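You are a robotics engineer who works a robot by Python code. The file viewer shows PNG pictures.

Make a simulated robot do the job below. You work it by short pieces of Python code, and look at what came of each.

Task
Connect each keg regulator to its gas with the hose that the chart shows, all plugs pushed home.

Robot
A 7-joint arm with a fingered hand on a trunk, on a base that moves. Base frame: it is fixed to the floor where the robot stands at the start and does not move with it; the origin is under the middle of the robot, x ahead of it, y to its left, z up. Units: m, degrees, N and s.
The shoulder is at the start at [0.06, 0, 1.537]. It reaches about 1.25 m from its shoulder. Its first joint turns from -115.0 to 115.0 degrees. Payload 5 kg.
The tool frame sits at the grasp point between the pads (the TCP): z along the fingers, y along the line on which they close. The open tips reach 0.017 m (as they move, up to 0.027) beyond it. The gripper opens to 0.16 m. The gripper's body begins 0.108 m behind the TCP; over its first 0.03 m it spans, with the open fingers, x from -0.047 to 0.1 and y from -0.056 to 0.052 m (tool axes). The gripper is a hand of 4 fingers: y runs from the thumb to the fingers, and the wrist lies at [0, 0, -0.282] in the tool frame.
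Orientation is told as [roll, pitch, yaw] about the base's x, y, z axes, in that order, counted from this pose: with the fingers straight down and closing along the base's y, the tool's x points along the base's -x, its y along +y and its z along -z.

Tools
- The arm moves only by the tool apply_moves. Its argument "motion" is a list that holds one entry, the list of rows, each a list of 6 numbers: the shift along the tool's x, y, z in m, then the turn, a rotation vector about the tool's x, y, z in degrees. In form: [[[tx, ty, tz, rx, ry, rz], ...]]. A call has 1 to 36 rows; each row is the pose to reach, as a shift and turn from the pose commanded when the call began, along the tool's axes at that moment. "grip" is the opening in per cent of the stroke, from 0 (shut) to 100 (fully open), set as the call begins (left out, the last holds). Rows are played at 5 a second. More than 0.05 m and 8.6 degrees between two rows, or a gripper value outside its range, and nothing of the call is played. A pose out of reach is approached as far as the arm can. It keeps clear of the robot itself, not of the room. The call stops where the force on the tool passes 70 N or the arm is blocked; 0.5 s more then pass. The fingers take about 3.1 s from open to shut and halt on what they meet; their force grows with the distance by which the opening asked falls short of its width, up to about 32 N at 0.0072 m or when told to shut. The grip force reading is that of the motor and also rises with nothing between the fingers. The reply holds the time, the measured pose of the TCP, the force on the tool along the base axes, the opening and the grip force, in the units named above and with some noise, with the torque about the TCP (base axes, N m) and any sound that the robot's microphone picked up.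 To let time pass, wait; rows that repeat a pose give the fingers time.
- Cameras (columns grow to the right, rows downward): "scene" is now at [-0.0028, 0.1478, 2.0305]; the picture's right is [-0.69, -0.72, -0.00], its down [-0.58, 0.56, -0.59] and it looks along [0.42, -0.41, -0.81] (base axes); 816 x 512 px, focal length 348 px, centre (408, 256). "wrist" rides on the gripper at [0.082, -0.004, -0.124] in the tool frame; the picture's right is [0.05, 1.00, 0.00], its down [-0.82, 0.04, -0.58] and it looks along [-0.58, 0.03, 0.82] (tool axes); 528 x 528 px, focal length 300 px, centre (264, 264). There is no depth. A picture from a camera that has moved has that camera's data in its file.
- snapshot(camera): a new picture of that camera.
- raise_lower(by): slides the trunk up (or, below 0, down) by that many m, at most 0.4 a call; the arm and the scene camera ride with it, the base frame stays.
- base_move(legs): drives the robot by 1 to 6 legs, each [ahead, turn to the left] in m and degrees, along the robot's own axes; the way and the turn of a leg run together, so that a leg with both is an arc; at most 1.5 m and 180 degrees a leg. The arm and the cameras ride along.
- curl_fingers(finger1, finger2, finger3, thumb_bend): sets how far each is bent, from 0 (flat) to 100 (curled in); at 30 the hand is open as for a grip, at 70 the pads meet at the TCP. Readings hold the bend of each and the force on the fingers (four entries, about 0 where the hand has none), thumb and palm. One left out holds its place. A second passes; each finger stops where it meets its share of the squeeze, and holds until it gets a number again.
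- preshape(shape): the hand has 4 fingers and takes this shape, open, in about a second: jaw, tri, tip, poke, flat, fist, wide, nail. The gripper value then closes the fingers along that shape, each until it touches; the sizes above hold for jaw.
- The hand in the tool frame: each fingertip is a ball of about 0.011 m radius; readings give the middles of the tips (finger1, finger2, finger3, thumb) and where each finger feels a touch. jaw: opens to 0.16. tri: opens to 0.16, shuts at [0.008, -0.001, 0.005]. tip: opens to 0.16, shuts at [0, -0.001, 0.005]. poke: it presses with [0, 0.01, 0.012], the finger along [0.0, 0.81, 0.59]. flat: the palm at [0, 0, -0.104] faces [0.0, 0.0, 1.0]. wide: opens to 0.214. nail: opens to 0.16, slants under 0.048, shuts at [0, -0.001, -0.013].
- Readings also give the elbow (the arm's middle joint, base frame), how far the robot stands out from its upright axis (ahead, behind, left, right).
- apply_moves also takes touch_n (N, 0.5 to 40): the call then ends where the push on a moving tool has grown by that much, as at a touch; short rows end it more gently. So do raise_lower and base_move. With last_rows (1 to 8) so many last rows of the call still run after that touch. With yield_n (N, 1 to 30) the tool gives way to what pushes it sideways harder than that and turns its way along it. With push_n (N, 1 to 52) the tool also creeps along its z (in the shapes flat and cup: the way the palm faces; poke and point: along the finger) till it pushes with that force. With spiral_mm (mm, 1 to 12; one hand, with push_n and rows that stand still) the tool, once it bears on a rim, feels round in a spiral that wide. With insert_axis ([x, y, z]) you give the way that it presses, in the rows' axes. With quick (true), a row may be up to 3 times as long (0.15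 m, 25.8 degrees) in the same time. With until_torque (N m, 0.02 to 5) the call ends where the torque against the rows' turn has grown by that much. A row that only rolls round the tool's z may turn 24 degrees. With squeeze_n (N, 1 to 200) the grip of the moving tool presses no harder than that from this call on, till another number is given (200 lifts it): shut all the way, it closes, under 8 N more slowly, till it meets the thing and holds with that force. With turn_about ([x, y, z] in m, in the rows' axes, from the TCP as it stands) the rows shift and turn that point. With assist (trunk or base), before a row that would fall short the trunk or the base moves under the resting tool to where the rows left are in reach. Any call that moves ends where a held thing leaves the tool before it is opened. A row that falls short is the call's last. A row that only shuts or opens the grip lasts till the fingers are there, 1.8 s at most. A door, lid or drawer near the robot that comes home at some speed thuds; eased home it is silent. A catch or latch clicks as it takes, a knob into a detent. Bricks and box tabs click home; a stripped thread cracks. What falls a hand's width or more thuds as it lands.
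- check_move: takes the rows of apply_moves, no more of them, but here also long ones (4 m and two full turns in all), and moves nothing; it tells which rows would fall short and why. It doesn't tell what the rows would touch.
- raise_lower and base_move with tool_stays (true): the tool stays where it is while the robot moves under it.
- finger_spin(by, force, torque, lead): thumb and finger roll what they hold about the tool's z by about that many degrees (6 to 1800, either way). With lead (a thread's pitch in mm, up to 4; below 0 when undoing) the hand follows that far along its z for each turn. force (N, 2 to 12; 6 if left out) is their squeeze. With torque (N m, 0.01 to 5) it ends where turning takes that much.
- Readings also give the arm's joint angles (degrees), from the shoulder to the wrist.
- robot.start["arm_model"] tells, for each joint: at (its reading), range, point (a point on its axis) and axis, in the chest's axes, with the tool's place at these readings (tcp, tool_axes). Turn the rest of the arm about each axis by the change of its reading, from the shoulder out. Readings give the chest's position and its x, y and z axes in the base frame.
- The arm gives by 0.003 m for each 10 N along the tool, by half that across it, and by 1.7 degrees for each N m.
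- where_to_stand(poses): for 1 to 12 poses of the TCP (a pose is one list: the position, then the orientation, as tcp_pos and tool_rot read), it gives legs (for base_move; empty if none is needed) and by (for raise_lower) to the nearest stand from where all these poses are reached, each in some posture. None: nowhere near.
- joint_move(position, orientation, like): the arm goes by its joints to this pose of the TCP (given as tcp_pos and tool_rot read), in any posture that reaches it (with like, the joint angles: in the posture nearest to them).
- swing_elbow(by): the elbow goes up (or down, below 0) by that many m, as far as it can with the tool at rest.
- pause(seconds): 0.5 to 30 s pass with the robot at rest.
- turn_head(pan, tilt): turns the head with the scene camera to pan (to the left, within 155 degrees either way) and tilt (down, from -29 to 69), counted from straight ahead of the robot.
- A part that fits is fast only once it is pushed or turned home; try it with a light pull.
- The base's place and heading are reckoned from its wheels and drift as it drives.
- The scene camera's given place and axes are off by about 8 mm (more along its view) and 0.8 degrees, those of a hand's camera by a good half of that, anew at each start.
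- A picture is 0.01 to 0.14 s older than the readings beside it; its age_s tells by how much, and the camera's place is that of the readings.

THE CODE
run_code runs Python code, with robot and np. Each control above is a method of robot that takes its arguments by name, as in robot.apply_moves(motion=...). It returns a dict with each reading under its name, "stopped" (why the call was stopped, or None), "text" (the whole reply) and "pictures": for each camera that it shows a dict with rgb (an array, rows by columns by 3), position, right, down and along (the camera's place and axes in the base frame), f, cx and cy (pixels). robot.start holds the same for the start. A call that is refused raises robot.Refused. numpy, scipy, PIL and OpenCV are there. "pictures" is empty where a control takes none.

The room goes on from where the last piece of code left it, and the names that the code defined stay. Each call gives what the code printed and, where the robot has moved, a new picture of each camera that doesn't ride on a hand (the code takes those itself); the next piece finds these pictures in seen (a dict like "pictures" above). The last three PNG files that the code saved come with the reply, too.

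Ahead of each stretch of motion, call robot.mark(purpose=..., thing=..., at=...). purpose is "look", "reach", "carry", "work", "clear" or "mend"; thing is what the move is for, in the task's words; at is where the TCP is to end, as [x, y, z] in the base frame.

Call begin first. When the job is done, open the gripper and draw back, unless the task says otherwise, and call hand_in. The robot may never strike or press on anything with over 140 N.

Request:
begin()

```text
The code runs in /workdir/runs/start0.
time: 0.0
tcp_pos: [0.241, -0.5221, 1.2766]
tool_rot: [0.1, 0.0, 0.0]
wrist_force: [0.8, 0.0, -0.1]
wrist_torque: [0.04, 0.01, 0.05]
gripper_width: 0.1601
finger_force: 0.2
shape: jaw
bend: [30.0, 30.0, 30.0, 30.0]
finger forces: [0.1, 0.0, 0.1, 0.0, 0.0, 0.0]
fingertips: [[0.0299, 0.0898, 0.0075], [0.0005, 0.0904, 0.0073], [-0.0294, 0.09, 0.0073], [-0.0002, -0.0918, 0.0031]]
joint angles: [40.2, 37.0, -37.5, 120.4, 39.3, 35.3, 164.5]
elbow: [0.2925, -0.231, 1.9147]
trunk travel left (down, up): [-0.892, 0.098]
robot x, y, heading: [-0.0005, -0.0005, 0.2]
stands out: [0.376, 0.31, 0.35, 0.63]
chest position: [0.0008, 0.0001, 1.5359]
chest axes: [[1.0, 0.0, 0.0], [0.0, 1.0, 0.0001], [0.0, -0.0001, 1.0]]
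head pan, tilt: [-44.0, 53.9]
at 0 s; pictures: scene
```

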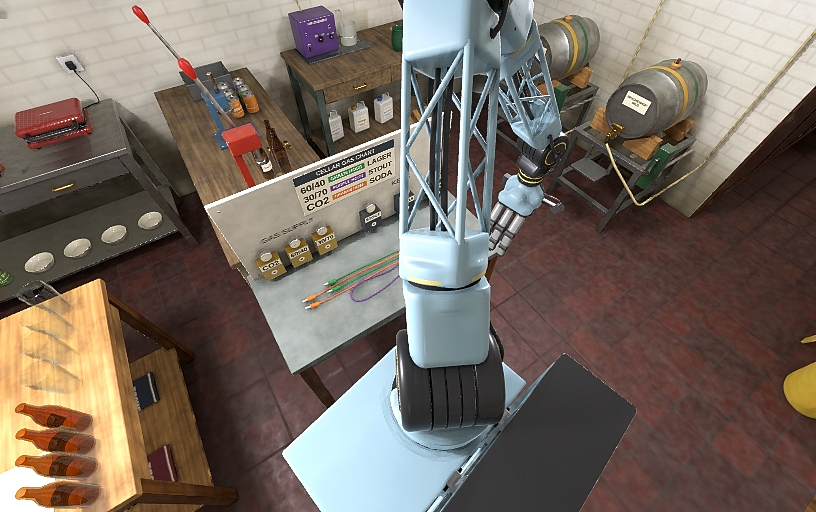

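```python
from PIL import Image
import cv2, json
print(robot.start.keys())
print(robot.start['arm_model'])
s=robot.snapshot(camera='scene')
p=s['pictures']['scene']
print({k:v for k,v in p.items() if k!='rgb'})
im=Image.fromarray(p['rgb'])
im.crop((190,120,520,400)).resize((1320,1120),Image.LANCZOS).save('a.png')
w=robot.snapshot(camera='wrist')
pw=w['pictures']['wrist']
print({k:v for k,v in pw.items() if k!='rgb'})
Image.fromarray(pw['rgb']).resize((1056,1056),Image.LANCZOS).save('b.png')
```

```text
dict_keys(['stopped', 'text', 'time', 'tcp_pos', 'tool_rot', 'wrist_force', 'wrist_torque', 'gripper_width', 'finger_force', 'shape', 'bend', 'finger forces', 'fingertips', 'joint angles', 'elbow', 'trunk travel left (down, up)', 'robot x, y, heading', 'stands out', 'chest position', 'chest axes', 'head pan, tilt', 'pictures', 'arm_model'])
{'at': [40.17, 36.99, -37.51, 120.42, 39.34, 35.33, 164.54], 'range': [[-112.0, 112.0], [-18.0, 155.0], [-147.0, 147.0], [2.0, 147.0], [-164.0, 164.0], [-115.0, 115.0], [-172.0, 172.0]], 'point': [[0.0599, 0.0002, -0.0999], [0.0599, 0.0002, 0.0001], [0.1288, -0.0579, 0.1197], [0.2933, -0.2312, 0.3783], [0.2898, -0.347, 0.2773], [0.2415, -0.5216, 0.0216], [0.2415, -0.5216, -0.0484]], 'axis': [[0.0, -0.0001, -1.0], [0.6451, 0.7641, -0.0001], [0.4597, -0.388, 0.7989], [0.8834, 0.2923, -0.3663], [-0.154, -0.5573, -0.8159], [0.9638, -0.2667, 0.0003], [0.0003, 0.0, -1.0]], 'slides': [False, False, False, False, False, False, False], 'tcp': [0.2416, -0.5216, -0.2601], 'tool_axes': [[-1.0, 0.0, -0.0003], [0.0, 1.0, 0.0], [0.0003, 0.0, -1.0]]}
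{'position': array([-0.0028,  0.1478,  2.0305]), 'right': array([-6.947e-01, -7.193e-01, -1.000e-04]), 'down': array([-0.5814,  0.5615, -0.5888]), 'along': array([ 0.4236, -0.409 , -0.8083]), 'f': 347.7, 'cx': 408.0, 'cy': 256.0, 'age_s': 0.026}
{'position': array([ 0.1617, -0.5265,  1.4   ]), 'right': array([-0.0512,  0.9987,  0.0011]), 'down': array([0.8162, 0.0412, 0.5764]), 'along': array([ 0.5756,  0.0303, -0.8172]), 'f': 300.0, 'cx': 264.0, 'cy': 264.0, 'age_s': 0.022}
at 0 s; pictures: a.png, b.png
```

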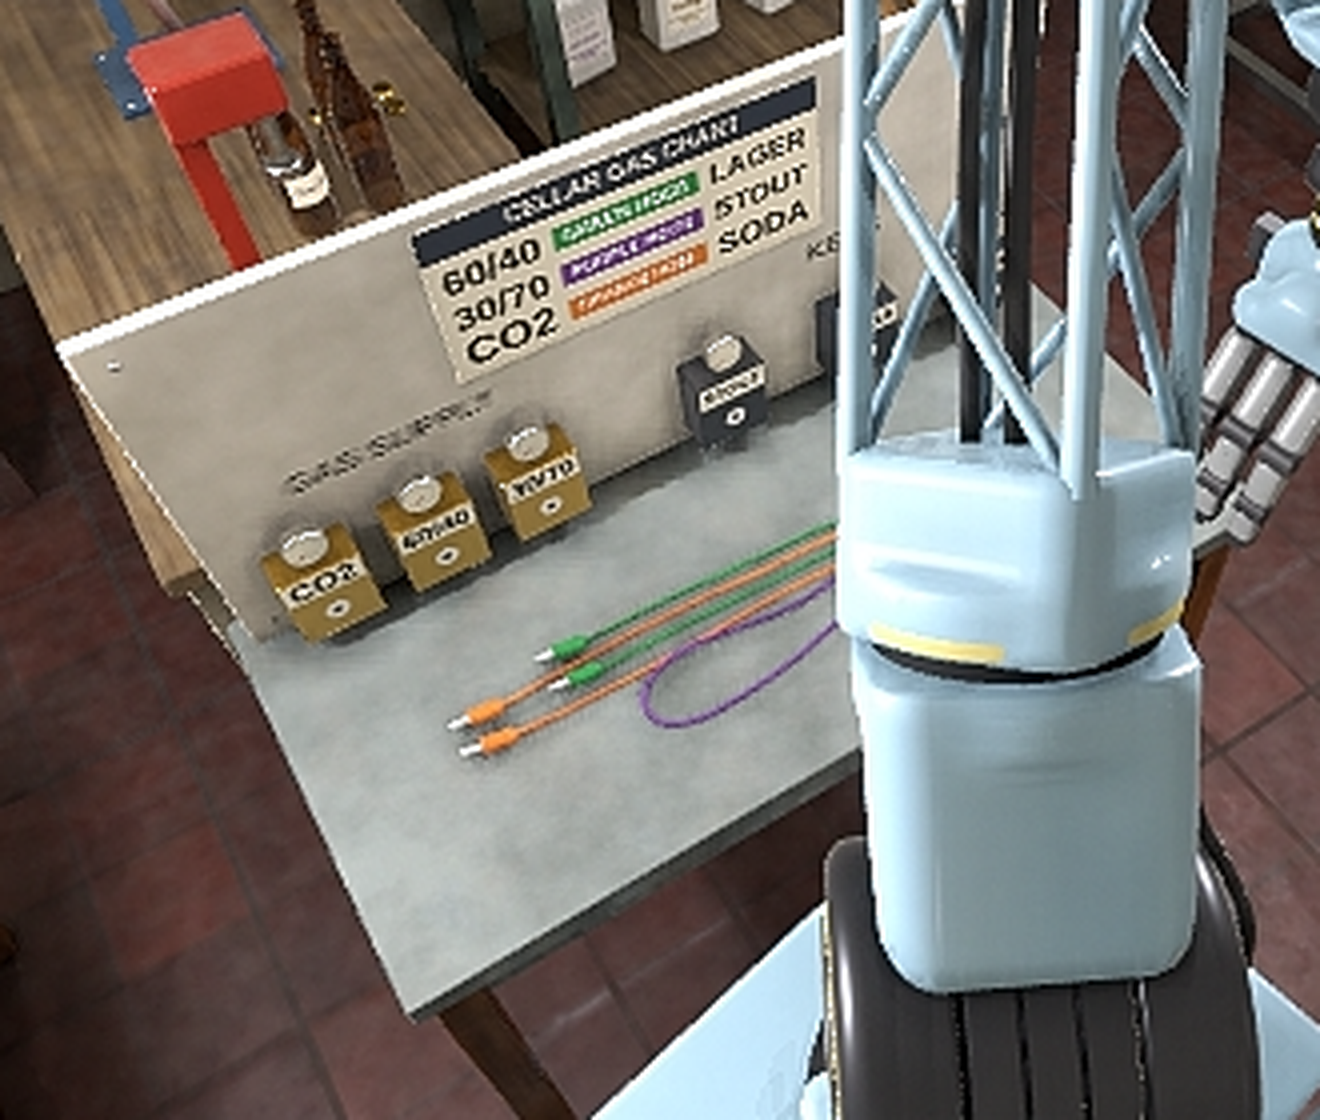

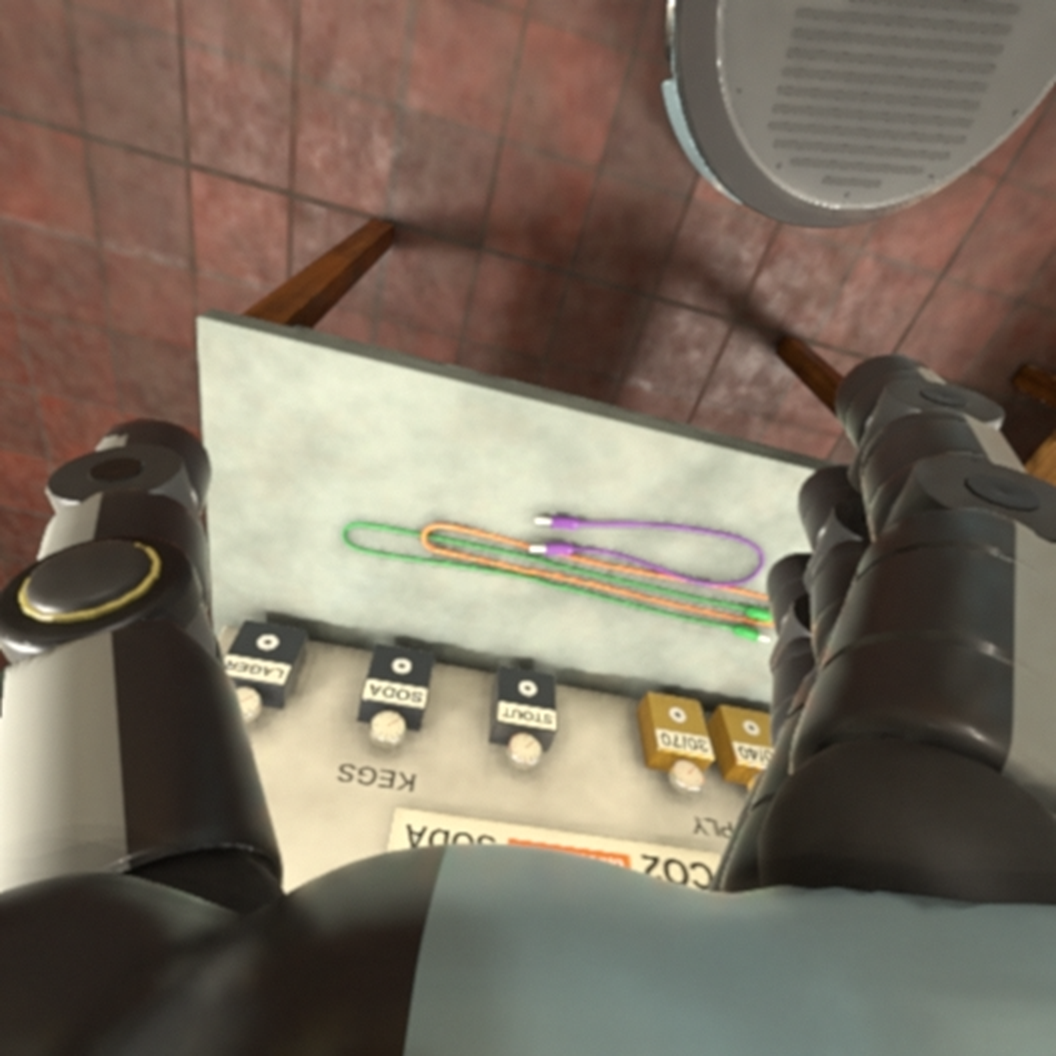

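```python
from scipy.spatial.transform import Rotation as Rot
np.set_printoptions(precision=4,suppress=True,linewidth=150)
def ray(p,uv):
    d=np.array(p['along'])+np.array(p['right'])*(uv[0]-p['cx'])/p['f']+np.array(p['down'])*(uv[1]-p['cy'])/p['f']
    return np.array(p['position']),d/np.linalg.norm(d)
def tri(obs):
    A=np.zeros((3,3));b=np.zeros(3)
    rs=[ray(p,uv) for p,uv in obs]
    for o,d in rs:
        M=np.eye(3)-np.outer(d,d);A+=M;b+=M@o
    X=np.linalg.solve(A,b)
    return X,[round(float(np.linalg.norm(np.cross(X-o,d))),4) for o,d in rs]
def onz(p,uv,z):
    o,d=ray(p,uv);return o+d*(z-o[2])/d[2]
def proj(p,X):
    v=np.array(X)-p['position'];z=v@p['along']
    return np.array([p['cx']+p['f']*(v@p['right'])/z,p['cy']+p['f']*(v@p['down'])/z])
S0=p;W0=pw
sc=lambda u,v:(190+u/4,120+v/4)
for n,a,b in [('stout',(736,415),(528,688)),('3070',(549,506),(677,715)),('6040',(447,555),(751,728)),('green far',(570,648),(745,633)),('green near',(583,674),(757,614)),('purple loop',(643,695),(762,555))]:
    print(n,tri([(S0,sc(*a)),(W0,(b[0]/2,b[1]/2))]))
Image.fromarray(pw['rgb']).crop((100,220,420,420)).resize((1600,1000),Image.LANCZOS).rotate(180).save('b.png')
```

```text
stout (array([ 0.8879, -0.4901,  0.7958]), [0.0028, 0.0028])
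3070 (array([ 0.9311, -0.2522,  0.7997]), [0.0003, 0.0003])
6040 (array([ 0.9496, -0.1311,  0.8052]), [0.0008, 0.0008])
green far (array([ 0.7916, -0.1676,  0.7556]), [0.0001, 0.0001])
green near (array([ 0.7566, -0.1583,  0.7524]), [0.0009, 0.0009])
purple loop (array([ 0.6697, -0.1811,  0.7544]), [0.0201, 0.0201])
at 0 s; pictures: b.png
```

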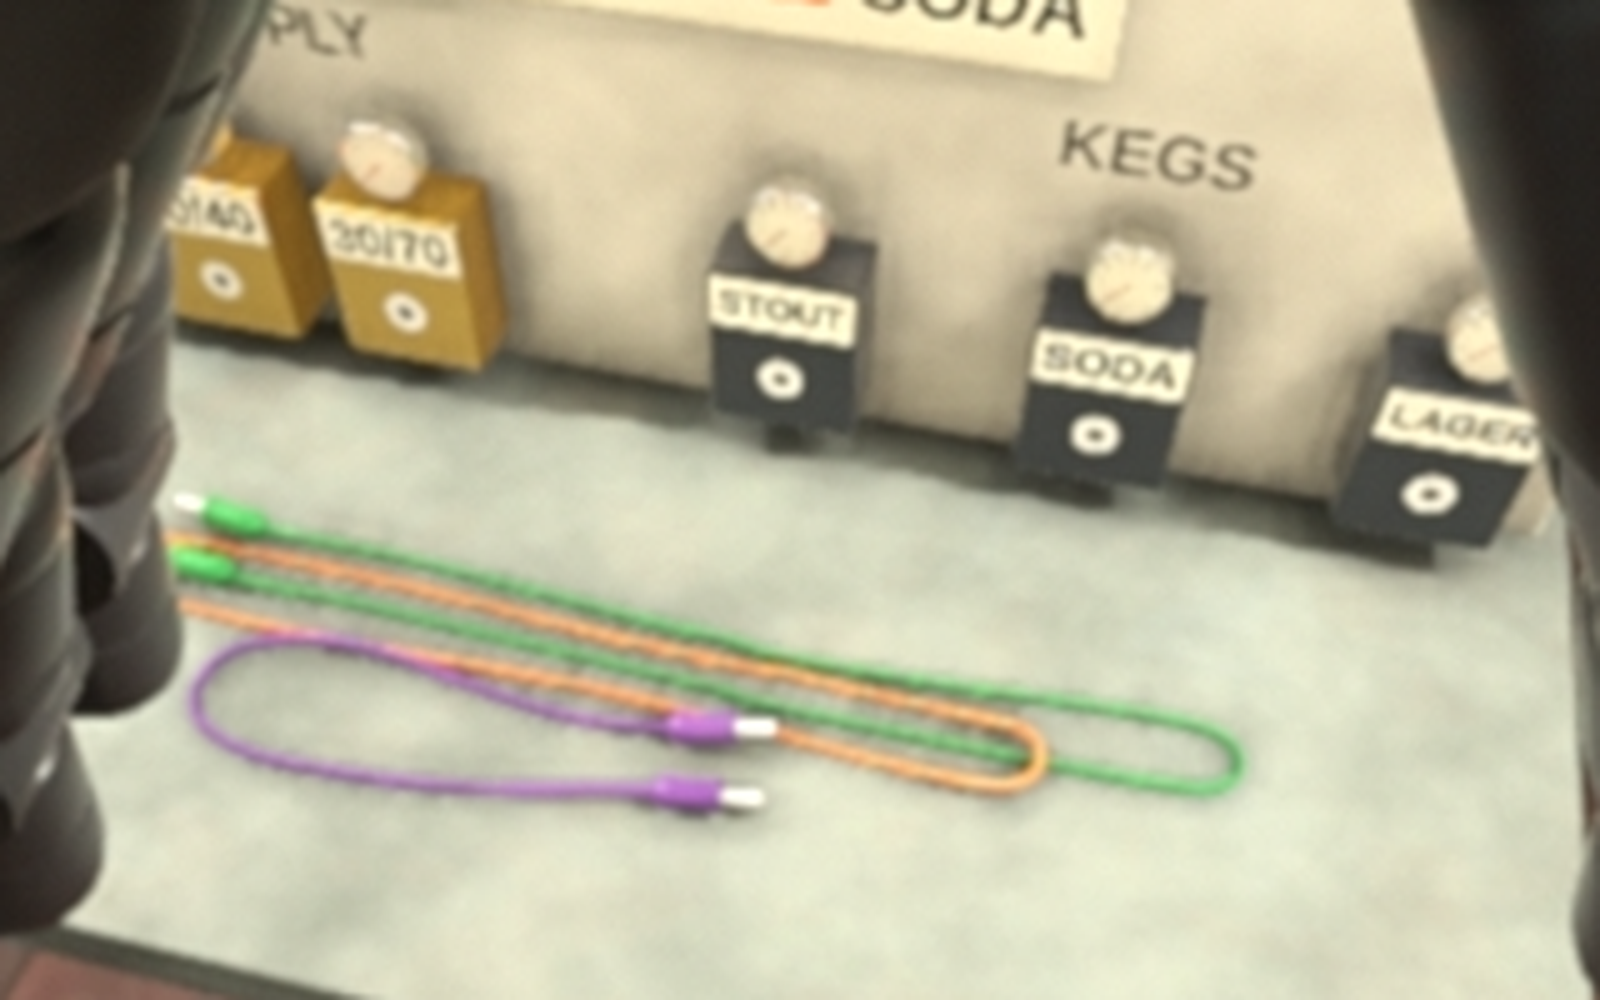

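```python
ZT=0.745
for n,uv in [('front right corner',(198,315)),('front edge',(815,468)),('back right',(222,628))]:
    print(n,onz(W0,(uv[0]/2,uv[1]/2),ZT))
for n,uv in [('front left',(412,1012)),('front edge',(860,752)),('back left',(230,625)),('orange far',(487,710)),('orange near',(500,741)),('orange far tip',(450,725)),('orange near tip',(462,753))]:
    print(n,onz(S0,sc(*uv),ZT if 'orange' not in n else ZT+.009))
wc=lambda u,v:(420-u/5,420-v/5)
for n,uv in [('purple far',(702,725)),('purple near',(690,792)),('pf tip',(776,727)),('pn tip',(766,797)),('p loop',(197,700)),('o loop',(1043,755)),('g loop',(1240,765))]:
    print(n,onz(W0,wc(*uv),ZT+.009))
for n,uv in [('6040',(222,280)),('3070',(405,313)),('stout',(780,379)),('soda',(1095,435)),('lager',(1430,494))]:
    print(n,onz(W0,wc(*uv),0.80))
print('co2',onz(S0,sc(338,608),0.80))
for n,uv in [('leg FL',(331,405)),('yellow',(790,390)),('cask stand',(600,230)),('left table leg',(235,497)),('left table leg',(190,360))]:
    print(n,onz(S0,uv,0))
print('legs',onz(W0,(390/2,230/2),0),onz(W0,(785/2,345/2),0))
print('base edge',[onz(W0,(u/2,v/2),0.3) for u,v in [(665,90),(720,195),(850,225),(1000,160)]])
print(robot.start['text'])
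```

```text
front right corner [ 0.3629 -0.8683  0.745 ]
front edge [ 0.5134 -0.149   0.745 ]
back right [ 0.8313 -0.955   0.745 ]
front left [0.5819 0.1706 0.745 ]
front edge [ 0.4886 -0.3094  0.745 ]
back left [1.0811 0.0803 0.745 ]
orange far [ 0.7913 -0.0598  0.754 ]
orange near [ 0.7517 -0.0484  0.754 ]
orange far tip [ 0.8032 -0.0219  0.754 ]
orange near tip [ 0.7673 -0.0124  0.754 ]
purple far [ 0.651  -0.4585  0.754 ]
purple near [ 0.6066 -0.4558  0.754 ]
pf tip [ 0.6516 -0.4986  0.754 ]
pn tip [ 0.6055 -0.4958  0.754 ]
p loop [ 0.6542 -0.1808  0.754 ]
o loop [ 0.6401 -0.6418  0.754 ]
g loop [ 0.6387 -0.7458  0.754 ]
6040 [ 0.9576 -0.1274  0.8   ]
3070 [ 0.9306 -0.2509  0.8   ]
stout [ 0.88   -0.4891  0.8   ]
soda [ 0.8399 -0.6754  0.8   ]
lager [ 0.8004 -0.861   0.8   ]
co2 [ 0.9747 -0.0098  0.8   ]
leg FL [0.6257 0.1304 0.    ]
yellow [-1.1083 -1.7798  0.    ]
cask stand [ 0.2189 -2.1055  0.    ]
left table leg [0.6086 0.7122 0.    ]
left table leg [1.4107 0.5808 0.    ]
legs [ 0.3925 -0.8054  0.    ] [0.5915 0.1019 0.    ]
base edge [array([ 0.1333, -0.3236,  0.3   ]), array([ 0.2645, -0.2101,  0.3   ]), array([0.2967, 0.0152, 0.3   ]), array([0.1943, 0.217 , 0.3   ])]
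time: 0.0
tcp_pos: [0.241, -0.5221, 1.2766]
tool_rot: [0.1, 0.0, 0.0]
wrist_force: [0.8, 0.0, -0.1]
wrist_torque: [0.04, 0.01, 0.05]
gripper_width: 0.1601
finger_force: 0.2
shape: jaw
bend: [30.0, 30.0, 30.0, 30.0]
finger forces: [0.1, 0.0, 0.1, 0.0, 0.0, 0.0]
fingertips: [[0.0299, 0.0898, 0.0075], [0.0005, 0.0904, 0.0073], [-0.0294, 0.09, 0.0073], [-0.0002, -0.0918, 0.0031]]
joint angles: [40.2, 37.0, -37.5, 120.4, 39.3, 35.3, 164.5]
elbow: [0.2925, -0.231, 1.9147]
trunk travel left (down, up): [-0.892, 0.098]
robot x, y, heading: [-0.0005, -0.0005, 0.2]
stands out: [0.376, 0.31, 0.35, 0.63]
chest position: [0.0008, 0.0001, 1.5359]
chest axes: [[1.0, 0.0, 0.0], [0.0, 1.0, 0.0001], [0.0, -0.0001, 1.0]]
head pan, tilt: [-44.0, 53.9]
at 0 s; pictures: none, as the robot has not moved
```

```python
from scipy.optimize import least_squares
AM=robot.start['arm_model']
q0=np.array(AM['at']);PT=np.array(AM['point']);AX=np.array(AM['axis']);AX/=np.linalg.norm(AX,axis=1)[:,None]
LIM=np.array(AM['range']);T0=np.array(AM['tcp']);R0=np.array(AM['tool_axes']).T
def fk(q,full=False):
    R=np.eye(3);t=np.zeros(3);pts=[]
    for i in range(7):
        pts.append(R@PT[i]+t)
        Ri=Rot.from_rotvec(AX[i]*np.radians(q[i]-q0[i])).as_matrix()
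        t=R@(PT[i]-Ri@PT[i])+t;R=R@Ri
    if full:return R@T0+t,R@R0,pts
    return R@T0+t,R@R0
def Rz(a):return Rot.from_euler('z',a,degrees=True).as_matrix()
RD=np.diag([-1.,1,-1])
def rpy2R(r):return Rot.from_euler('xyz',r,degrees=True).as_matrix()@RD
def R2rpy(R):return Rot.from_matrix(R@RD.T).as_euler('xyz',degrees=True)
def graspR(head,tilt,ahead=True):
    d=np.array([np.cos(np.radians(head)),np.sin(np.radians(head)),0]);Z=np.array([0,0,1.])
    s,c=np.sin(np.radians(tilt)),np.cos(np.radians(tilt))
    z=s*d-c*Z;x=(c*d+s*Z)*(1 if ahead else -1)
    return np.column_stack([x,np.cross(z,x),z])
def ik(P,R,chest,hd,qi,w=0.0005):
    Pc=Rz(-hd)@(np.array(P)-chest);Rc=Rz(-hd)@R
    def f(q):
        p,r=fk(q)
        return np.r_[p-Pc,0.3*Rot.from_matrix(r@Rc.T).as_rotvec(),w*np.radians(q-qi)]
    s=least_squares(f,np.clip(qi,LIM[:,0]+1,LIM[:,1]-1),bounds=(LIM[:,0],LIM[:,1]))
    return s.x,np.linalg.norm(s.fun[:6])
HB=-11.7
U=Rz(HB)[:,0];V=Rz(HB)[:,1];ZZ=np.array([0,0,1.])
SOCK={'co2':np.array([0.9747,-0.0098,.8]),'6040':np.array([0.9576,-0.1274,.8]),'3070':np.array([.9306,-.2509,.8]),'stout':np.array([.88,-.4891,.8]),'soda':np.array([.8399,-.6754,.8]),'lager':np.array([.8004,-.861,.8])}
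for k,v in SOCK.items():print(k,v@U,v@V)
def on_u(p,uv,u):
    o,d=ray(p,uv);return o+d*(u-o@U)/(d@U)
print('board top',on_u(S0,sc(60,348),1.03),on_u(S0,sc(840,45),1.03))
for ahead,tilt in [(True,40),(False,30)]:
    poses=[]
    for k,v in SOCK.items():poses.append(list(v-0.02*U)+list(R2rpy(graspR(HB,tilt,ahead))))
    for P,h in [((.651,-.4585,.756),-90),((.6066,-.4558,.756),-90),((.79,-.06,.756),73),((.75,-.05,.756),70),((.79,-.168,.756),75)]:
        poses.append(list(P)+list(R2rpy(graspR(h,tilt,ahead))))
    poses=[[float(x) for x in p_] for p_ in poses]
    r=robot.where_to_stand(poses=poses);print(ahead,r['text'])
```

```text
co2 0.9564357890075289 0.1880603932398994
6040 0.9635388648798227 0.06943612796018336
3070 0.9621440799695642 -0.05697314612623053
stout 0.9608993395060241 -0.30048505676137466
soda 0.9594117779250095 -0.4910460369240058
lager 0.9583697989236186 -0.6807998887419877
board top [1.0659 0.0678 1.1798] [ 0.9094 -0.688   1.1903]
True legs: [[0.0, -56.3], [0.2704, 0.0], [0.0, 56.3]]
by: -0.2
False legs: [[0.0, -45.0], [0.3182, 0.0], [0.0, 45.0]]
by: -0.2
at 0 s; pictures: scene
```

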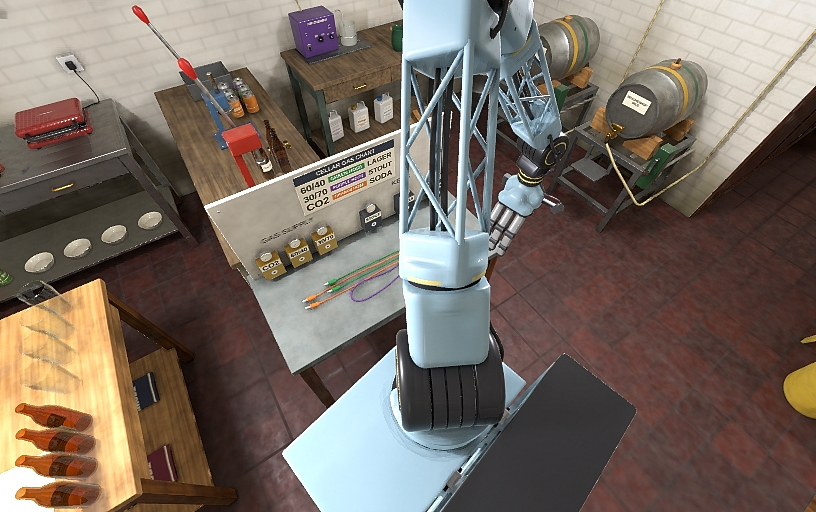

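```python
def seq(tilt,ahead):
    S=lambda k:(k,SOCK[k]-0.02*U,HB)
    return [('pfar',(.651,-.4585,.756),-90),S('3070'),('pnear',(.6066,-.4558,.756),-90),S('stout'),('onear',(.75,-.05,.756),70),S('co2'),('ofar',(.79,-.06,.756),73),S('soda'),('gfar',(.79,-.168,.756),75),S('lager'),('gnear',(.757,-.158,.756),75),S('6040')]
def study(u,v,hd,h,tilt,ahead,qi):
    ch=u*U+v*V+h*ZZ;q=np.array(qi,float)
    for n,P,a in seq(tilt,ahead):
        q,e=ik(P,graspR(a,tilt,ahead),ch,hd,q)
        _,_,pts=fk(q,True)
        print('%6s'%n,np.round(q),'err %.4f'%e,'elbow z %.2f'%(pts[3][2]+h))
study(0.14,-0.23,HB,1.27,35,True,[10,70,0,70,0,20,0])
print()
study(0.14,-0.23,-55,1.27,35,True,[-30,70,0,70,0,20,0])
print()
study(0.14,-0.23,HB,1.27,30,False,[10,70,-30,70,60,20,120])
```

```text
pfar [ -4.  64.   5. 117.  83. -39.  91.] err 0.0000 elbow z 1.45
  3070 [ -8.  62.  10. 105.  35. -27.  64.] err 0.0000 elbow z 1.46
 pnear [ -0.  65.   8. 122.  76. -43.  98.] err 0.0000 elbow z 1.45
 stout [ 19.  62.  14. 109.   8. -24.  65.] err 0.0000 elbow z 1.47
 onear [ 11.  73.  33. 111. -28.  -6.  35.] err 0.0000 elbow z 1.38
   co2 [ -6.  79.  45.  88.  61. -52.  24.] err 0.0000 elbow z 1.34
  ofar [ 13.  75.  35. 104.  20.   2. -18.] err 0.0000 elbow z 1.36
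  soda [ 53.  72.  37. 101.  34. -18.   7.] err 0.0000 elbow z 1.39
  gfar [ 22.  75.  35. 103.   8.  10. -15.] err 0.0000 elbow z 1.37
 lager [56. 72. 27. 84. 31.  3.  7.] err 0.0000 elbow z 1.39
 gnear [ 23.  75.  35. 108.   8.   6. -16.] err 0.0000 elbow z 1.37
  6040 [  6.  77.  45.  98.  53. -50.  25.] err 0.0000 elbow z 1.35

  pfar [-48.  65.   8. 114.  89. -42.  87.] err 0.0000 elbow z 1.44
  3070 [-54.  63.  11. 101.  43. -25.  58.] err 0.0000 elbow z 1.46
 pnear [-48.  65.   8. 120.  83. -43.  95.] err 0.0000 elbow z 1.45
 stout [-28.  63.  15. 107.  15. -24.  62.] err 0.0000 elbow z 1.46
 onear [-36.  74.  34. 107. -21.  -4.  31.] err 0.0000 elbow z 1.37
   co2 [-52.  82.  48.  81.  63. -54.  18.] err 0.0000 elbow z 1.31
  ofar [-36.  75.  34. 100.  26.   4. -19.] err 0.0000 elbow z 1.36
  soda [  6.  72.  38. 101.  35. -21.   8.] err 0.0000 elbow z 1.39
  gfar [-26.  75.  34. 100.  10.  11. -14.] err 0.0000 elbow z 1.36
 lager [10. 71. 28. 86. 32. -0.  8.] err 0.0000 elbow z 1.39
 gnear [-25.  75.  35. 105.  10.   6. -14.] err 0.0000 elbow z 1.37
  6040 [-42.  77.  44.  92.  57. -49.  23.] err 0.0000 elbow z 1.35

  pfar [-10.  60. -17. 118. 164.   1. 172.] err 0.1121 elbow z 1.48
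  3070 [-35.  65. -24. 103. 150.  15. 150.] err 0.0000 elbow z 1.45
 pnear [-10.  60. -19. 124. 164.   7. 172.] err 0.1123 elbow z 1.49
 stout [-13.  64. -24. 106. 136.  26. 143.] err 0.0000 elbow z 1.45
 onear [-34.  65. -16. 110. 110.  40. 110.] err 0.0000 elbow z 1.44
   co2 [-49.  68. -20.  86. 155.  -5. 159.] err 0.0000 elbow z 1.42
  ofar [-36.  68. -21. 104. 103.  45. 117.] err 0.0000 elbow z 1.42
  soda [  0.  68. -30.  99. 118.  35. 152.] err 0.0000 elbow z 1.42
  gfar [-24.  67. -19. 103.  93.  45. 112.] err 0.0000 elbow z 1.43
 lager [ 17.  73. -32.  82.  99.  40. 162.] err 0.0000 elbow z 1.38
 gnear [-19.  65. -12. 108.  94.  39. 106.] err 0.0000 elbow z 1.44
  6040 [-43.  66. -22.  96. 152.   5. 156.] err 0.0000 elbow z 1.44
at 0 s; pictures: none, as the robot has not moved
```

```python
def brief(r,keys=('stopped','time','tcp_pos','tool_rot','wrist_force','wrist_torque','gripper_width','finger_force','joint angles')):
    print({k:r.get(k) for k in keys})
robot.mark(purpose='reach',thing='purple hose',at=[0.2,-0.8,1.06])
r=robot.base_move(legs=[[0,-74],[0.26,0],[0,62]]);print(r['text'])
r=robot.raise_lower(by=-0.22);brief(r)
r=robot.turn_head(pan=-5,tilt=52);print(r['text'])
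```

```text
time: 8.1
tcp_pos: [0.2028, -0.8152, 1.2771]
tool_rot: [-0.1, 0.0, -11.4]
wrist_force: [-0.6, -0.5, 0.2]
wrist_torque: [-0.01, 0.0, -0.01]
gripper_width: 0.1601
finger_force: 0.2
shape: jaw
bend: [30.0, 30.0, 30.0, 30.0]
finger forces: [0.1, 0.0, 0.1, 0.0, 0.1, 0.1]
fingertips: [[0.0299, 0.0898, 0.0075], [0.0005, 0.0904, 0.0073], [-0.0294, 0.09, 0.0073], [-0.0002, -0.0918, 0.0031]]
joint angles: [40.1, 37.0, -37.7, 120.5, 39.3, 35.4, 164.5]
elbow: [0.3129, -0.5416, 1.9142]
trunk travel left (down, up): [-0.892, 0.098]
robot x, y, heading: [0.0696, -0.2553, -11.5]
stands out: [0.376, 0.31, 0.35, 0.63]
chest position: [0.0678, -0.2561, 1.5375]
chest axes: [[0.9807, -0.1956, 0.0001], [0.1956, 0.9807, 0.0002], [-0.0001, -0.0002, 1.0]]
head pan, tilt: [-44.0, 53.9]
{'stopped': None, 'time': 11.4, 'tcp_pos': [0.2031, -0.8148, 1.057], 'tool_rot': [-0.1, 0.0, -11.4], 'wrist_force': [0.4, 0.0, -0.8], 'wrist_torque': [0.01, -0.01, -0.02], 'gripper_width': 0.1601, 'finger_force': 0.2, 'joint angles': [40.0, 37.1, -37.7, 120.5, 39.5, 35.4, 164.4]}
time: 12.8
tcp_pos: [0.2032, -0.8147, 1.0567]
tool_rot: [-0.1, 0.0, -11.4]
wrist_force: [-0.1, 0.0, -0.8]
wrist_torque: [0.01, 0.01, -0.01]
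gripper_width: 0.1601
finger_force: 0.0
shape: jaw
bend: [30.0, 30.0, 30.0, 30.0]
finger forces: [0.1, 0.0, 0.0, 0.0, 0.0, 0.0]
fingertips: [[0.0299, 0.0898, 0.0075], [0.0005, 0.0904, 0.0073], [-0.0294, 0.09, 0.0073], [-0.0002, -0.0918, 0.0031]]
joint angles: [40.0, 37.1, -37.6, 120.4, 39.6, 35.3, 164.4]
elbow: [0.3129, -0.5419, 1.6951]
trunk travel left (down, up): [-0.672, 0.318]
robot x, y, heading: [0.0696, -0.2553, -11.5]
stands out: [0.377, 0.31, 0.35, 0.63]
chest position: [0.0679, -0.2555, 1.3183]
chest axes: [[0.9805, -0.1967, 0.0], [0.1967, 0.9805, 0.0001], [0.0, -0.0001, 1.0]]
head pan, tilt: [-5.1, 52.0]
at 13 s; pictures: scene
```

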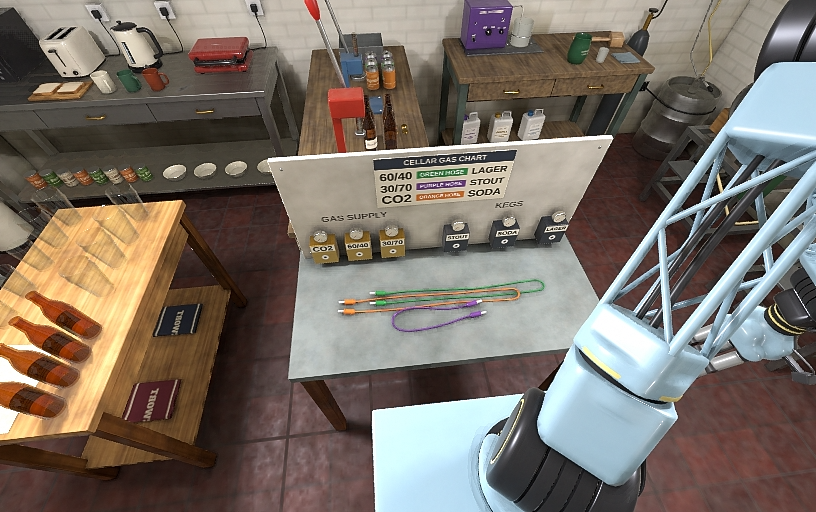

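```python
def snap(cam,n=1):
    ps=[robot.snapshot(camera=cam)['pictures'][cam] for _ in range(n)]
    p=dict(ps[-1]);p['rgb']=np.mean([q['rgb'].astype(float) for q in ps],0).round().astype(np.uint8)
    for k in ('position','right','down','along'):p[k]=np.mean([np.array(q[k]) for q in ps],0)
    return p
def crop(p,box,s,name,rot=0):
    im=Image.fromarray(p['rgb']).crop(box);im=im.resize((int(im.width*s),int(im.height*s)),Image.BICUBIC)
    if rot:im=im.rotate(rot,expand=True)
    im.save(name)
S1=snap('scene',4);W1=snap('wrist',4)
print({k:v for k,v in S1.items() if k!='rgb'})
crop(S1,(290,200,590,350),6,'a.png')
crop(W1,(0,0,528,528),2,'b.png')
```

```text
{'position': array([ 0.1283, -0.068 ,  1.8144]), 'right': array([-0.2826, -0.9592, -0.0001]), 'down': array([-0.7562,  0.2229, -0.6153]), 'along': array([ 0.5902, -0.1738, -0.7883]), 'f': 347.7, 'cx': 408.0, 'cy': 256.0, 'age_s': 0.03}
at 13 s; pictures: a.png, b.png
```

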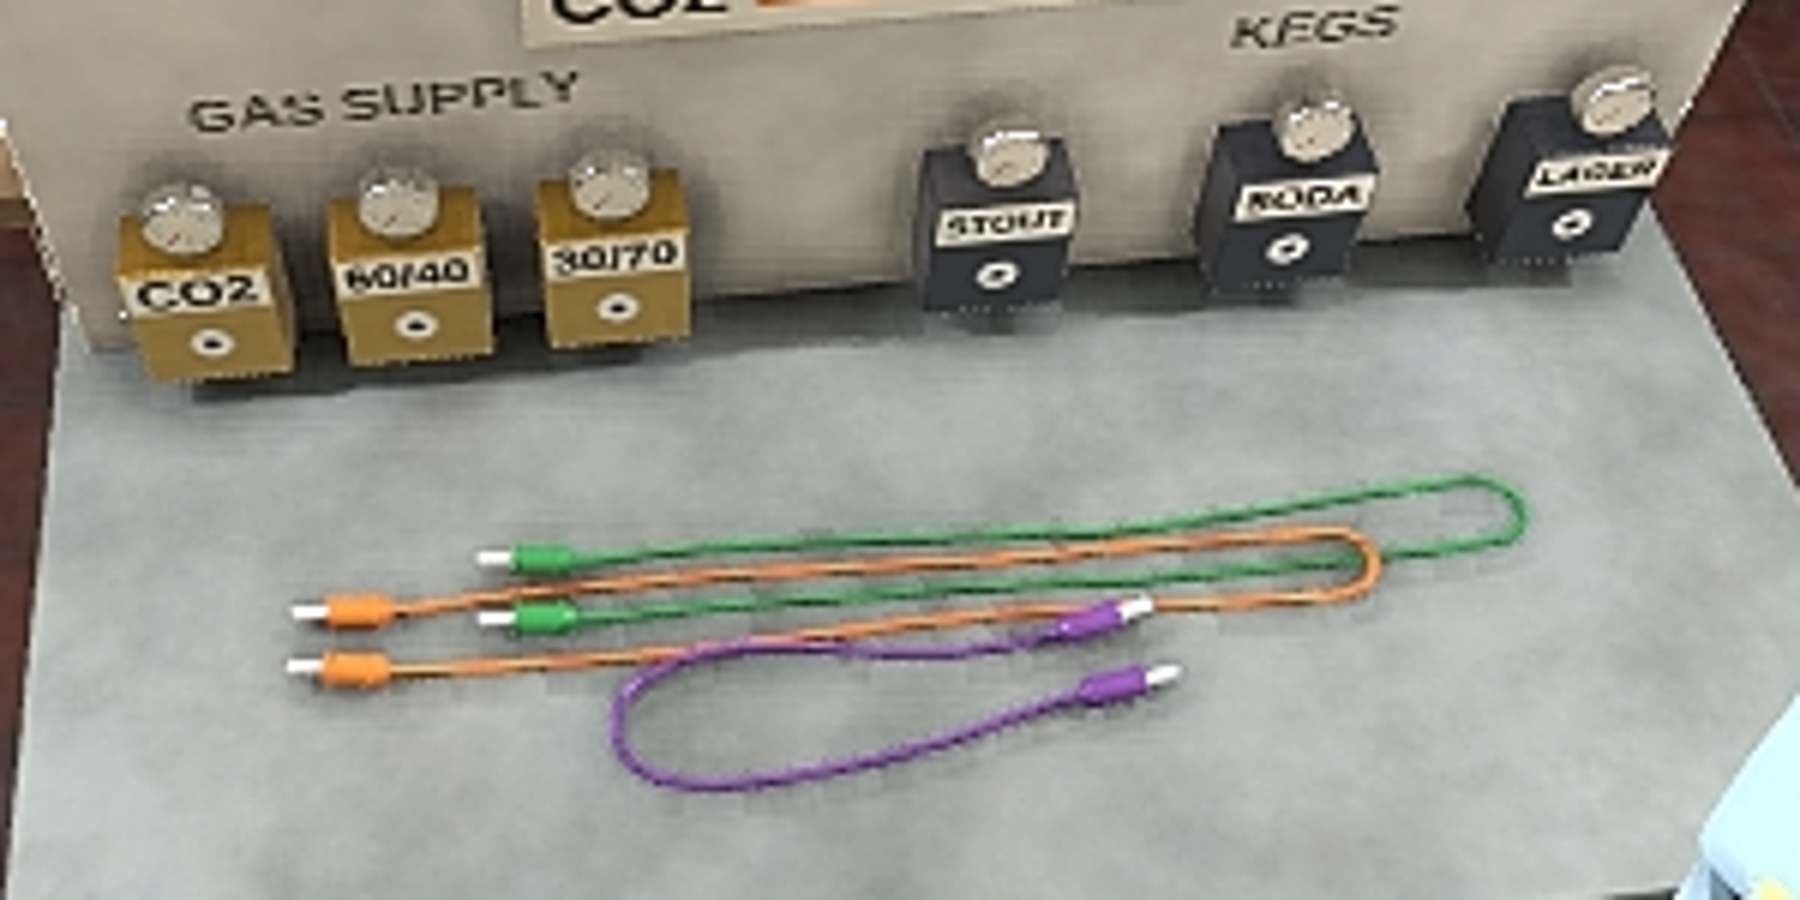

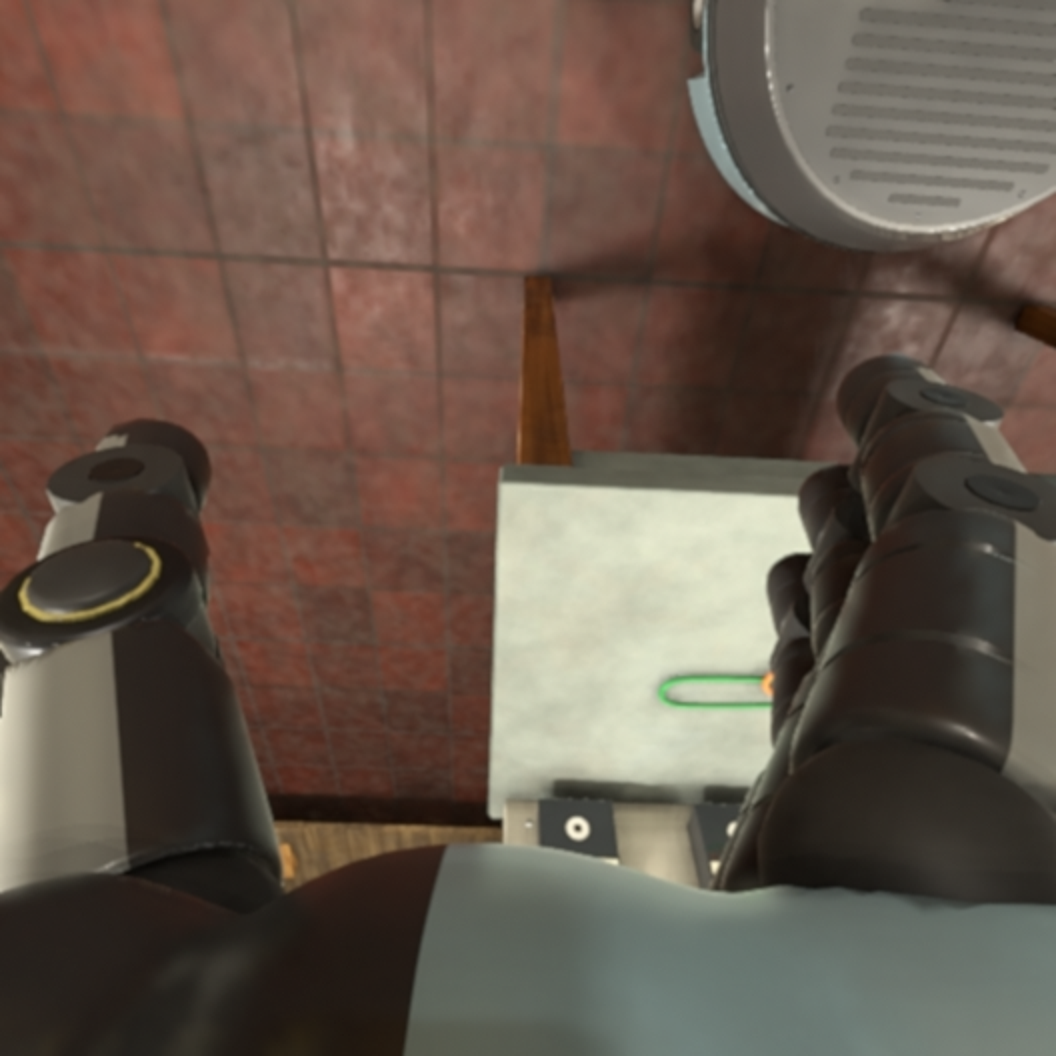

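```python
c1=lambda u,v:(290+u/6,200+v/6)
for n,uv in [('co2',(212,343)),('6040',(416,325)),('3070',(617,307)),('stout',(997,273)),('soda',(1287,247)),('lager',(1571,222))]:
    X=onz(S1,c1(*uv),0.80);print(n,X,X@U,X@V)
print(tri([(S1,c1(1571,222)),(W1,(577/2,828/2))]))
for n,a,b in [('pfar',(1060,630),(1152,602)),('pnear',(1082,692),(1180,671)),('ofar',(392,611),(292,611)),('onear',(390,671),(288,666)),('gfar',(575,558),(477,557)),('gnear',(577,618),(479,617))]:
    A=onz(S1,c1(*a),.754);B=onz(S1,c1(*b),.754);d=B-A
    print(n,A,B,np.linalg.norm(d),np.degrees(np.arctan2(d[1],d[0])))
robot.mark(purpose='reach',thing='purple hose plug',at=[0.607,-0.456,0.76])
r=robot.preshape(shape='tip');print(r['text'])
W=snap('wrist',2);crop(W,(0,0,528,528),2,'b.png')
S=snap('scene',2);crop(S,(616,250,816,450),5,'a.png')
```

```text
co2 [0.9688 0.0026 0.8   ] 0.948145302915483 0.19899938025136038
6040 [ 0.9472 -0.1206  0.8   ] 0.9519756384793104 0.07397054245086558
3070 [ 0.9258 -0.2437  0.8   ] 0.9560119923420205 -0.05089330101865175
stout [ 0.8846 -0.481   0.8   ] 0.9637705229811276 -0.29164788773052097
soda [ 0.8525 -0.6664  0.8   ] 0.9698719251497019 -0.47964770151473907
lager [ 0.82   -0.8513  0.8   ] 0.9755821067708206 -0.6673219303106489
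(array([ 0.8131, -0.844 ,  0.8126]), [0.0021, 0.0021])
pfar [ 0.6566 -0.4367  0.754 ] [ 0.6588 -0.4956  0.754 ] 0.05896111497457607 -87.860722565051
pnear [ 0.6156 -0.4333  0.754 ] [ 0.6122 -0.4924  0.754 ] 0.0591859708245806 -93.2640485359884
ofar [ 0.7788 -0.0669  0.754 ] [ 0.7953 -0.0109  0.754 ] 0.05846445636783479 73.58057498597599
onear [ 0.7401 -0.0582  0.754 ] [ 0.7599 -0.0027  0.754 ] 0.05893377637788262 70.43405393254659
gfar [ 0.7838 -0.1785  0.754 ] [ 0.8009 -0.1226  0.754 ] 0.05839473008012603 72.89590452591358
gnear [ 0.7437 -0.1695  0.754 ] [ 0.7605 -0.1148  0.754 ] 0.05720741133673818 72.91001258030819
time: 13.7
tcp_pos: [0.2031, -0.8147, 1.0566]
tool_rot: [-0.1, 0.0, -11.4]
wrist_force: [-0.5, 0.4, -0.1]
wrist_torque: [0.01, 0.0, -0.01]
gripper_width: 0.1601
finger_force: 0.1
shape: tip
bend: [3.0, 30.0, 3.0, 27.0]
finger forces: [0.0, 0.0, 0.0, 0.0, 0.0, 0.1]
fingertips: [[0.0302, 0.122, -0.0133], [0.0005, 0.0904, 0.0073], [-0.0304, 0.1236, -0.0127], [0.0005, -0.0935, 0.0036]]
joint angles: [40.1, 37.1, -37.6, 120.4, 39.6, 35.4, 164.4]
elbow: [0.3129, -0.5419, 1.6951]
trunk travel left (down, up): [-0.672, 0.318]
robot x, y, heading: [0.0696, -0.2553, -11.5]
stands out: [0.377, 0.31, 0.35, 0.63]
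chest position: [0.0679, -0.2556, 1.3183]
chest axes: [[0.9805, -0.1967, 0.0], [0.1967, 0.9805, 0.0002], [0.0, -0.0002, 1.0]]
head pan, tilt: [-5.1, 52.0]
at 14 s; pictures: scene, b.png, a.png
```

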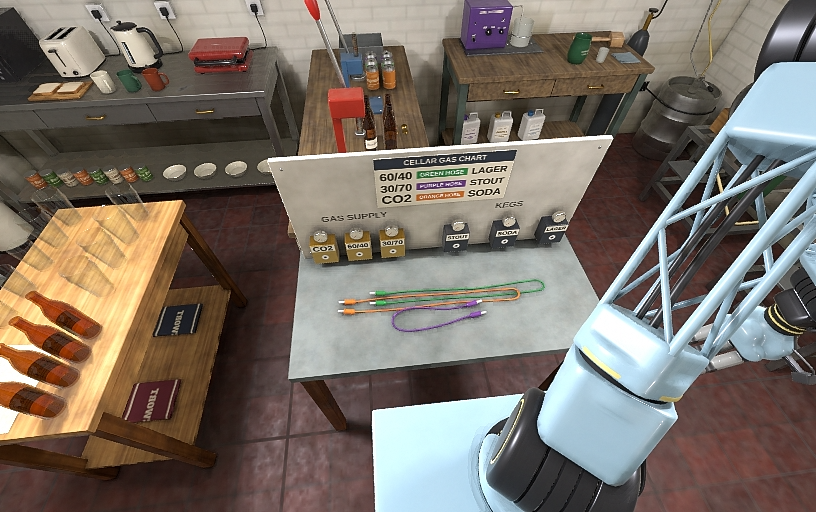

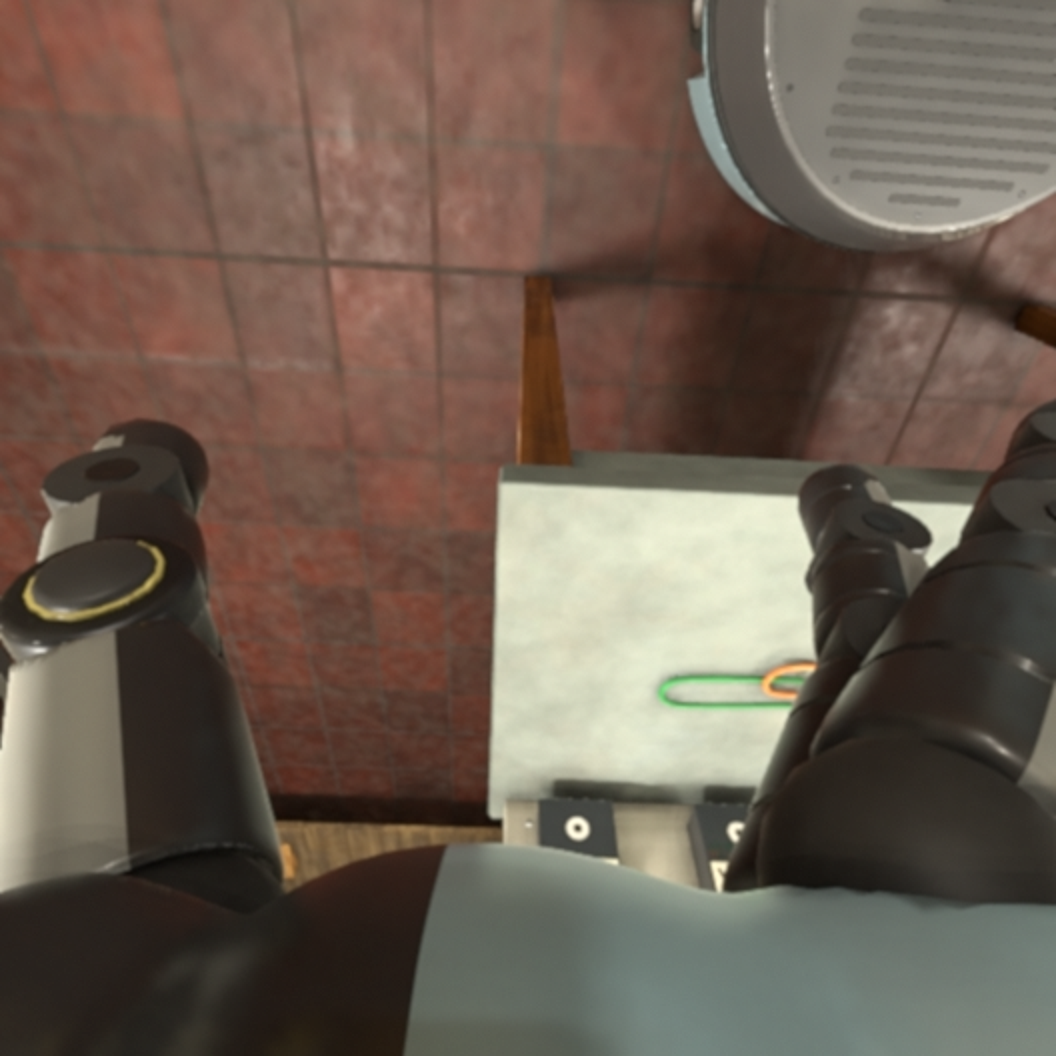

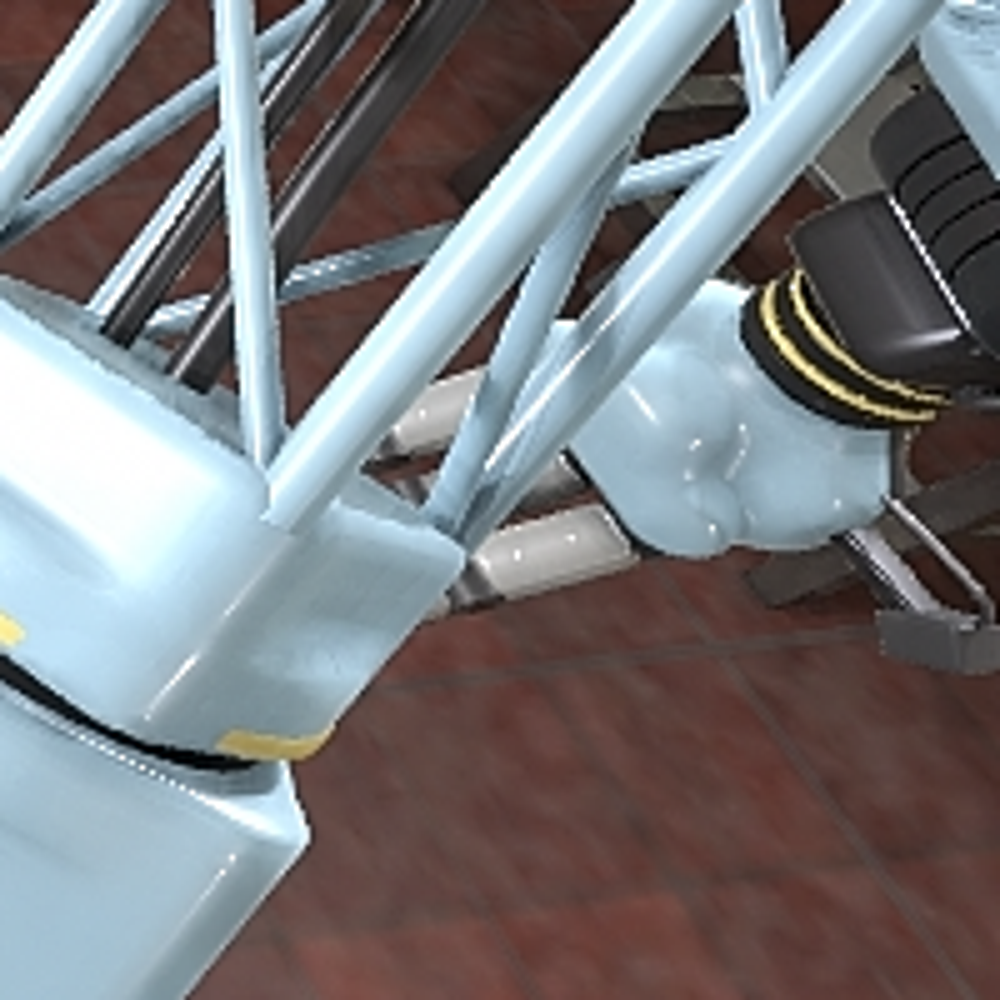

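```python
PIN=np.array([0,-0.001,0.005])
def GR(head,tilt=38,roll=3.5,pitch=0):
    d=np.array([np.cos(np.radians(head)),np.sin(np.radians(head)),0])
    R=Rot.from_rotvec(-d*np.radians(roll)).as_matrix()@graspR(head,tilt,True)
    return R
last=r
def pose(r=None):
    r=r or last
    return np.array(r['tcp_pos']),rpy2R(r['tool_rot'])
CH=np.array(r['chest position']);HD=-11.4
Pg=np.array([0.782,-0.056,0.756]);Rg=GR(73.6)
Ppre=Pg+np.array([0,0,0.14])-0.03*Rz(73.6)[:,0]-Rg@PIN
for qi in ([-10,65,0,105,-70,35,70],[0,65,20,105,0,10,0],[-20,65,-20,105,100,-45,-100]):
    q,e=ik(Ppre,Rg,CH,HD,np.array(qi,float));print(np.round(q),e)
    q2,e=ik(SOCK['soda']-0.03*U,GR(HB),CH,HD,q);print('   soda',np.round(q2),e)
    q2,e=ik(SOCK['co2']-0.03*U,GR(HB),CH,HD,q);print('   co2',np.round(q2),e)
print(R2rpy(Rg),Ppre)
for tip in ([0.0302,0.122,-0.0133],[-0.0304,0.1236,-0.0127],[0,0.02,0.0065],[0,-0.022,0.004],[0.1,0,-0.108]):
    print(GR(0)@(np.array(tip)-PIN))
```

```text
[ 25.  72.  48. 111. -65.   7.  61.] 2.347698990718425e-06
   soda [ 32.  69.  11.  98. -15. -23.  73.] 2.1521505809304676e-06
   co2 [ -4.  90.  52.  82.  52. -61.  19.] 4.169457262149521e-06
[ 21.  68.  42. 111.   1.   3.  -1.] 7.595364698449652e-07
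   soda [ 50.  77.  34.  98.  18. -24.  21.] 6.858440155381117e-07
   co2 [ -7.  87.  48.  82.  54. -58.  21.] 1.9741726854011535e-06
[ -1.  57.  14. 111.  89.  24. -75.] 2.3321699933364205e-06
   soda [ 13.  69. -12.  98. 146.  31. -69.] 2.0384996158637153e-06
   co2 [-24.  75.  19.  82.  69. -38.  35.] 4.921442050054616e-06
[   4.4382   37.9166 -103.6693] [ 0.7734 -0.0879  0.9   ]
[ 0.0125 -0.1208  0.0405]
[-0.0349 -0.1247  0.0028]
[ 0.0009 -0.021   0.0001]
[-0.0006  0.021  -0.0005]
[0.0092 0.0082 0.1504]
at 14 s; pictures: none, as the robot has not moved
```

```python
q,e=ik(Ppre,Rg,CH,HD,np.array([-10,57,2,111,-85,-34,110.]));print(np.round(q),e)
qs=np.array(last['joint angles'])
for t in np.linspace(0,1,9):
    P_,R_=fk(qs+(q-qs)*t);P_=Rz(HD)@P_+CH;print(round(P_@U,3),round(P_@V,3),round(P_[2],3))
robot.mark(purpose='reach',thing='orange hose plug',at=[float(x) for x in Pg])
last=robot.joint_move(position=[float(x) for x in Ppre],orientation=[float(x) for x in R2rpy(Rg)],like=[float(x) for x in q]);brief(last)
VIEWS={}
def wsnap(name,n=3,s=2,show=True):
    p=snap('wrist',n);p['P'],p['R']=pose();p['tips']=last['fingertips'];VIEWS[name]=p
    if show:crop(p,(0,0,528,528),s,'w.png')
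    return p
W=wsnap('o1')
```

```text
[-11.  56.   2. 111. -85. -33. 105.] 1.7669065415397454e-07
0.363 -0.757 1.058
0.422 -0.751 1.032
0.509 -0.739 1.009
0.62 -0.697 0.986
0.736 -0.608 0.96
0.83 -0.468 0.935
0.876 -0.29 0.914
0.857 -0.101 0.901
0.775 0.071 0.9
{'stopped': 'the force on the tool passed its limit at 79 N (the readings are from after the stop); the commanded pose is now the measured one', 'time': 18.5, 'tcp_pos': [0.7794, -0.13, 0.8911], 'tool_rot': [-0.2, 38.0, -122.3], 'wrist_force': [-1.5, 4.4, -2.5], 'wrist_torque': [-0.33, -0.09, -0.02], 'gripper_width': 0.1601, 'finger_force': 0.1, 'joint angles': [-7.0, 56.0, 2.8, 114.3, -72.5, -32.4, 104.4]}
at 19 s; hardest force stop 79 N; pictures: scene, w.png
```

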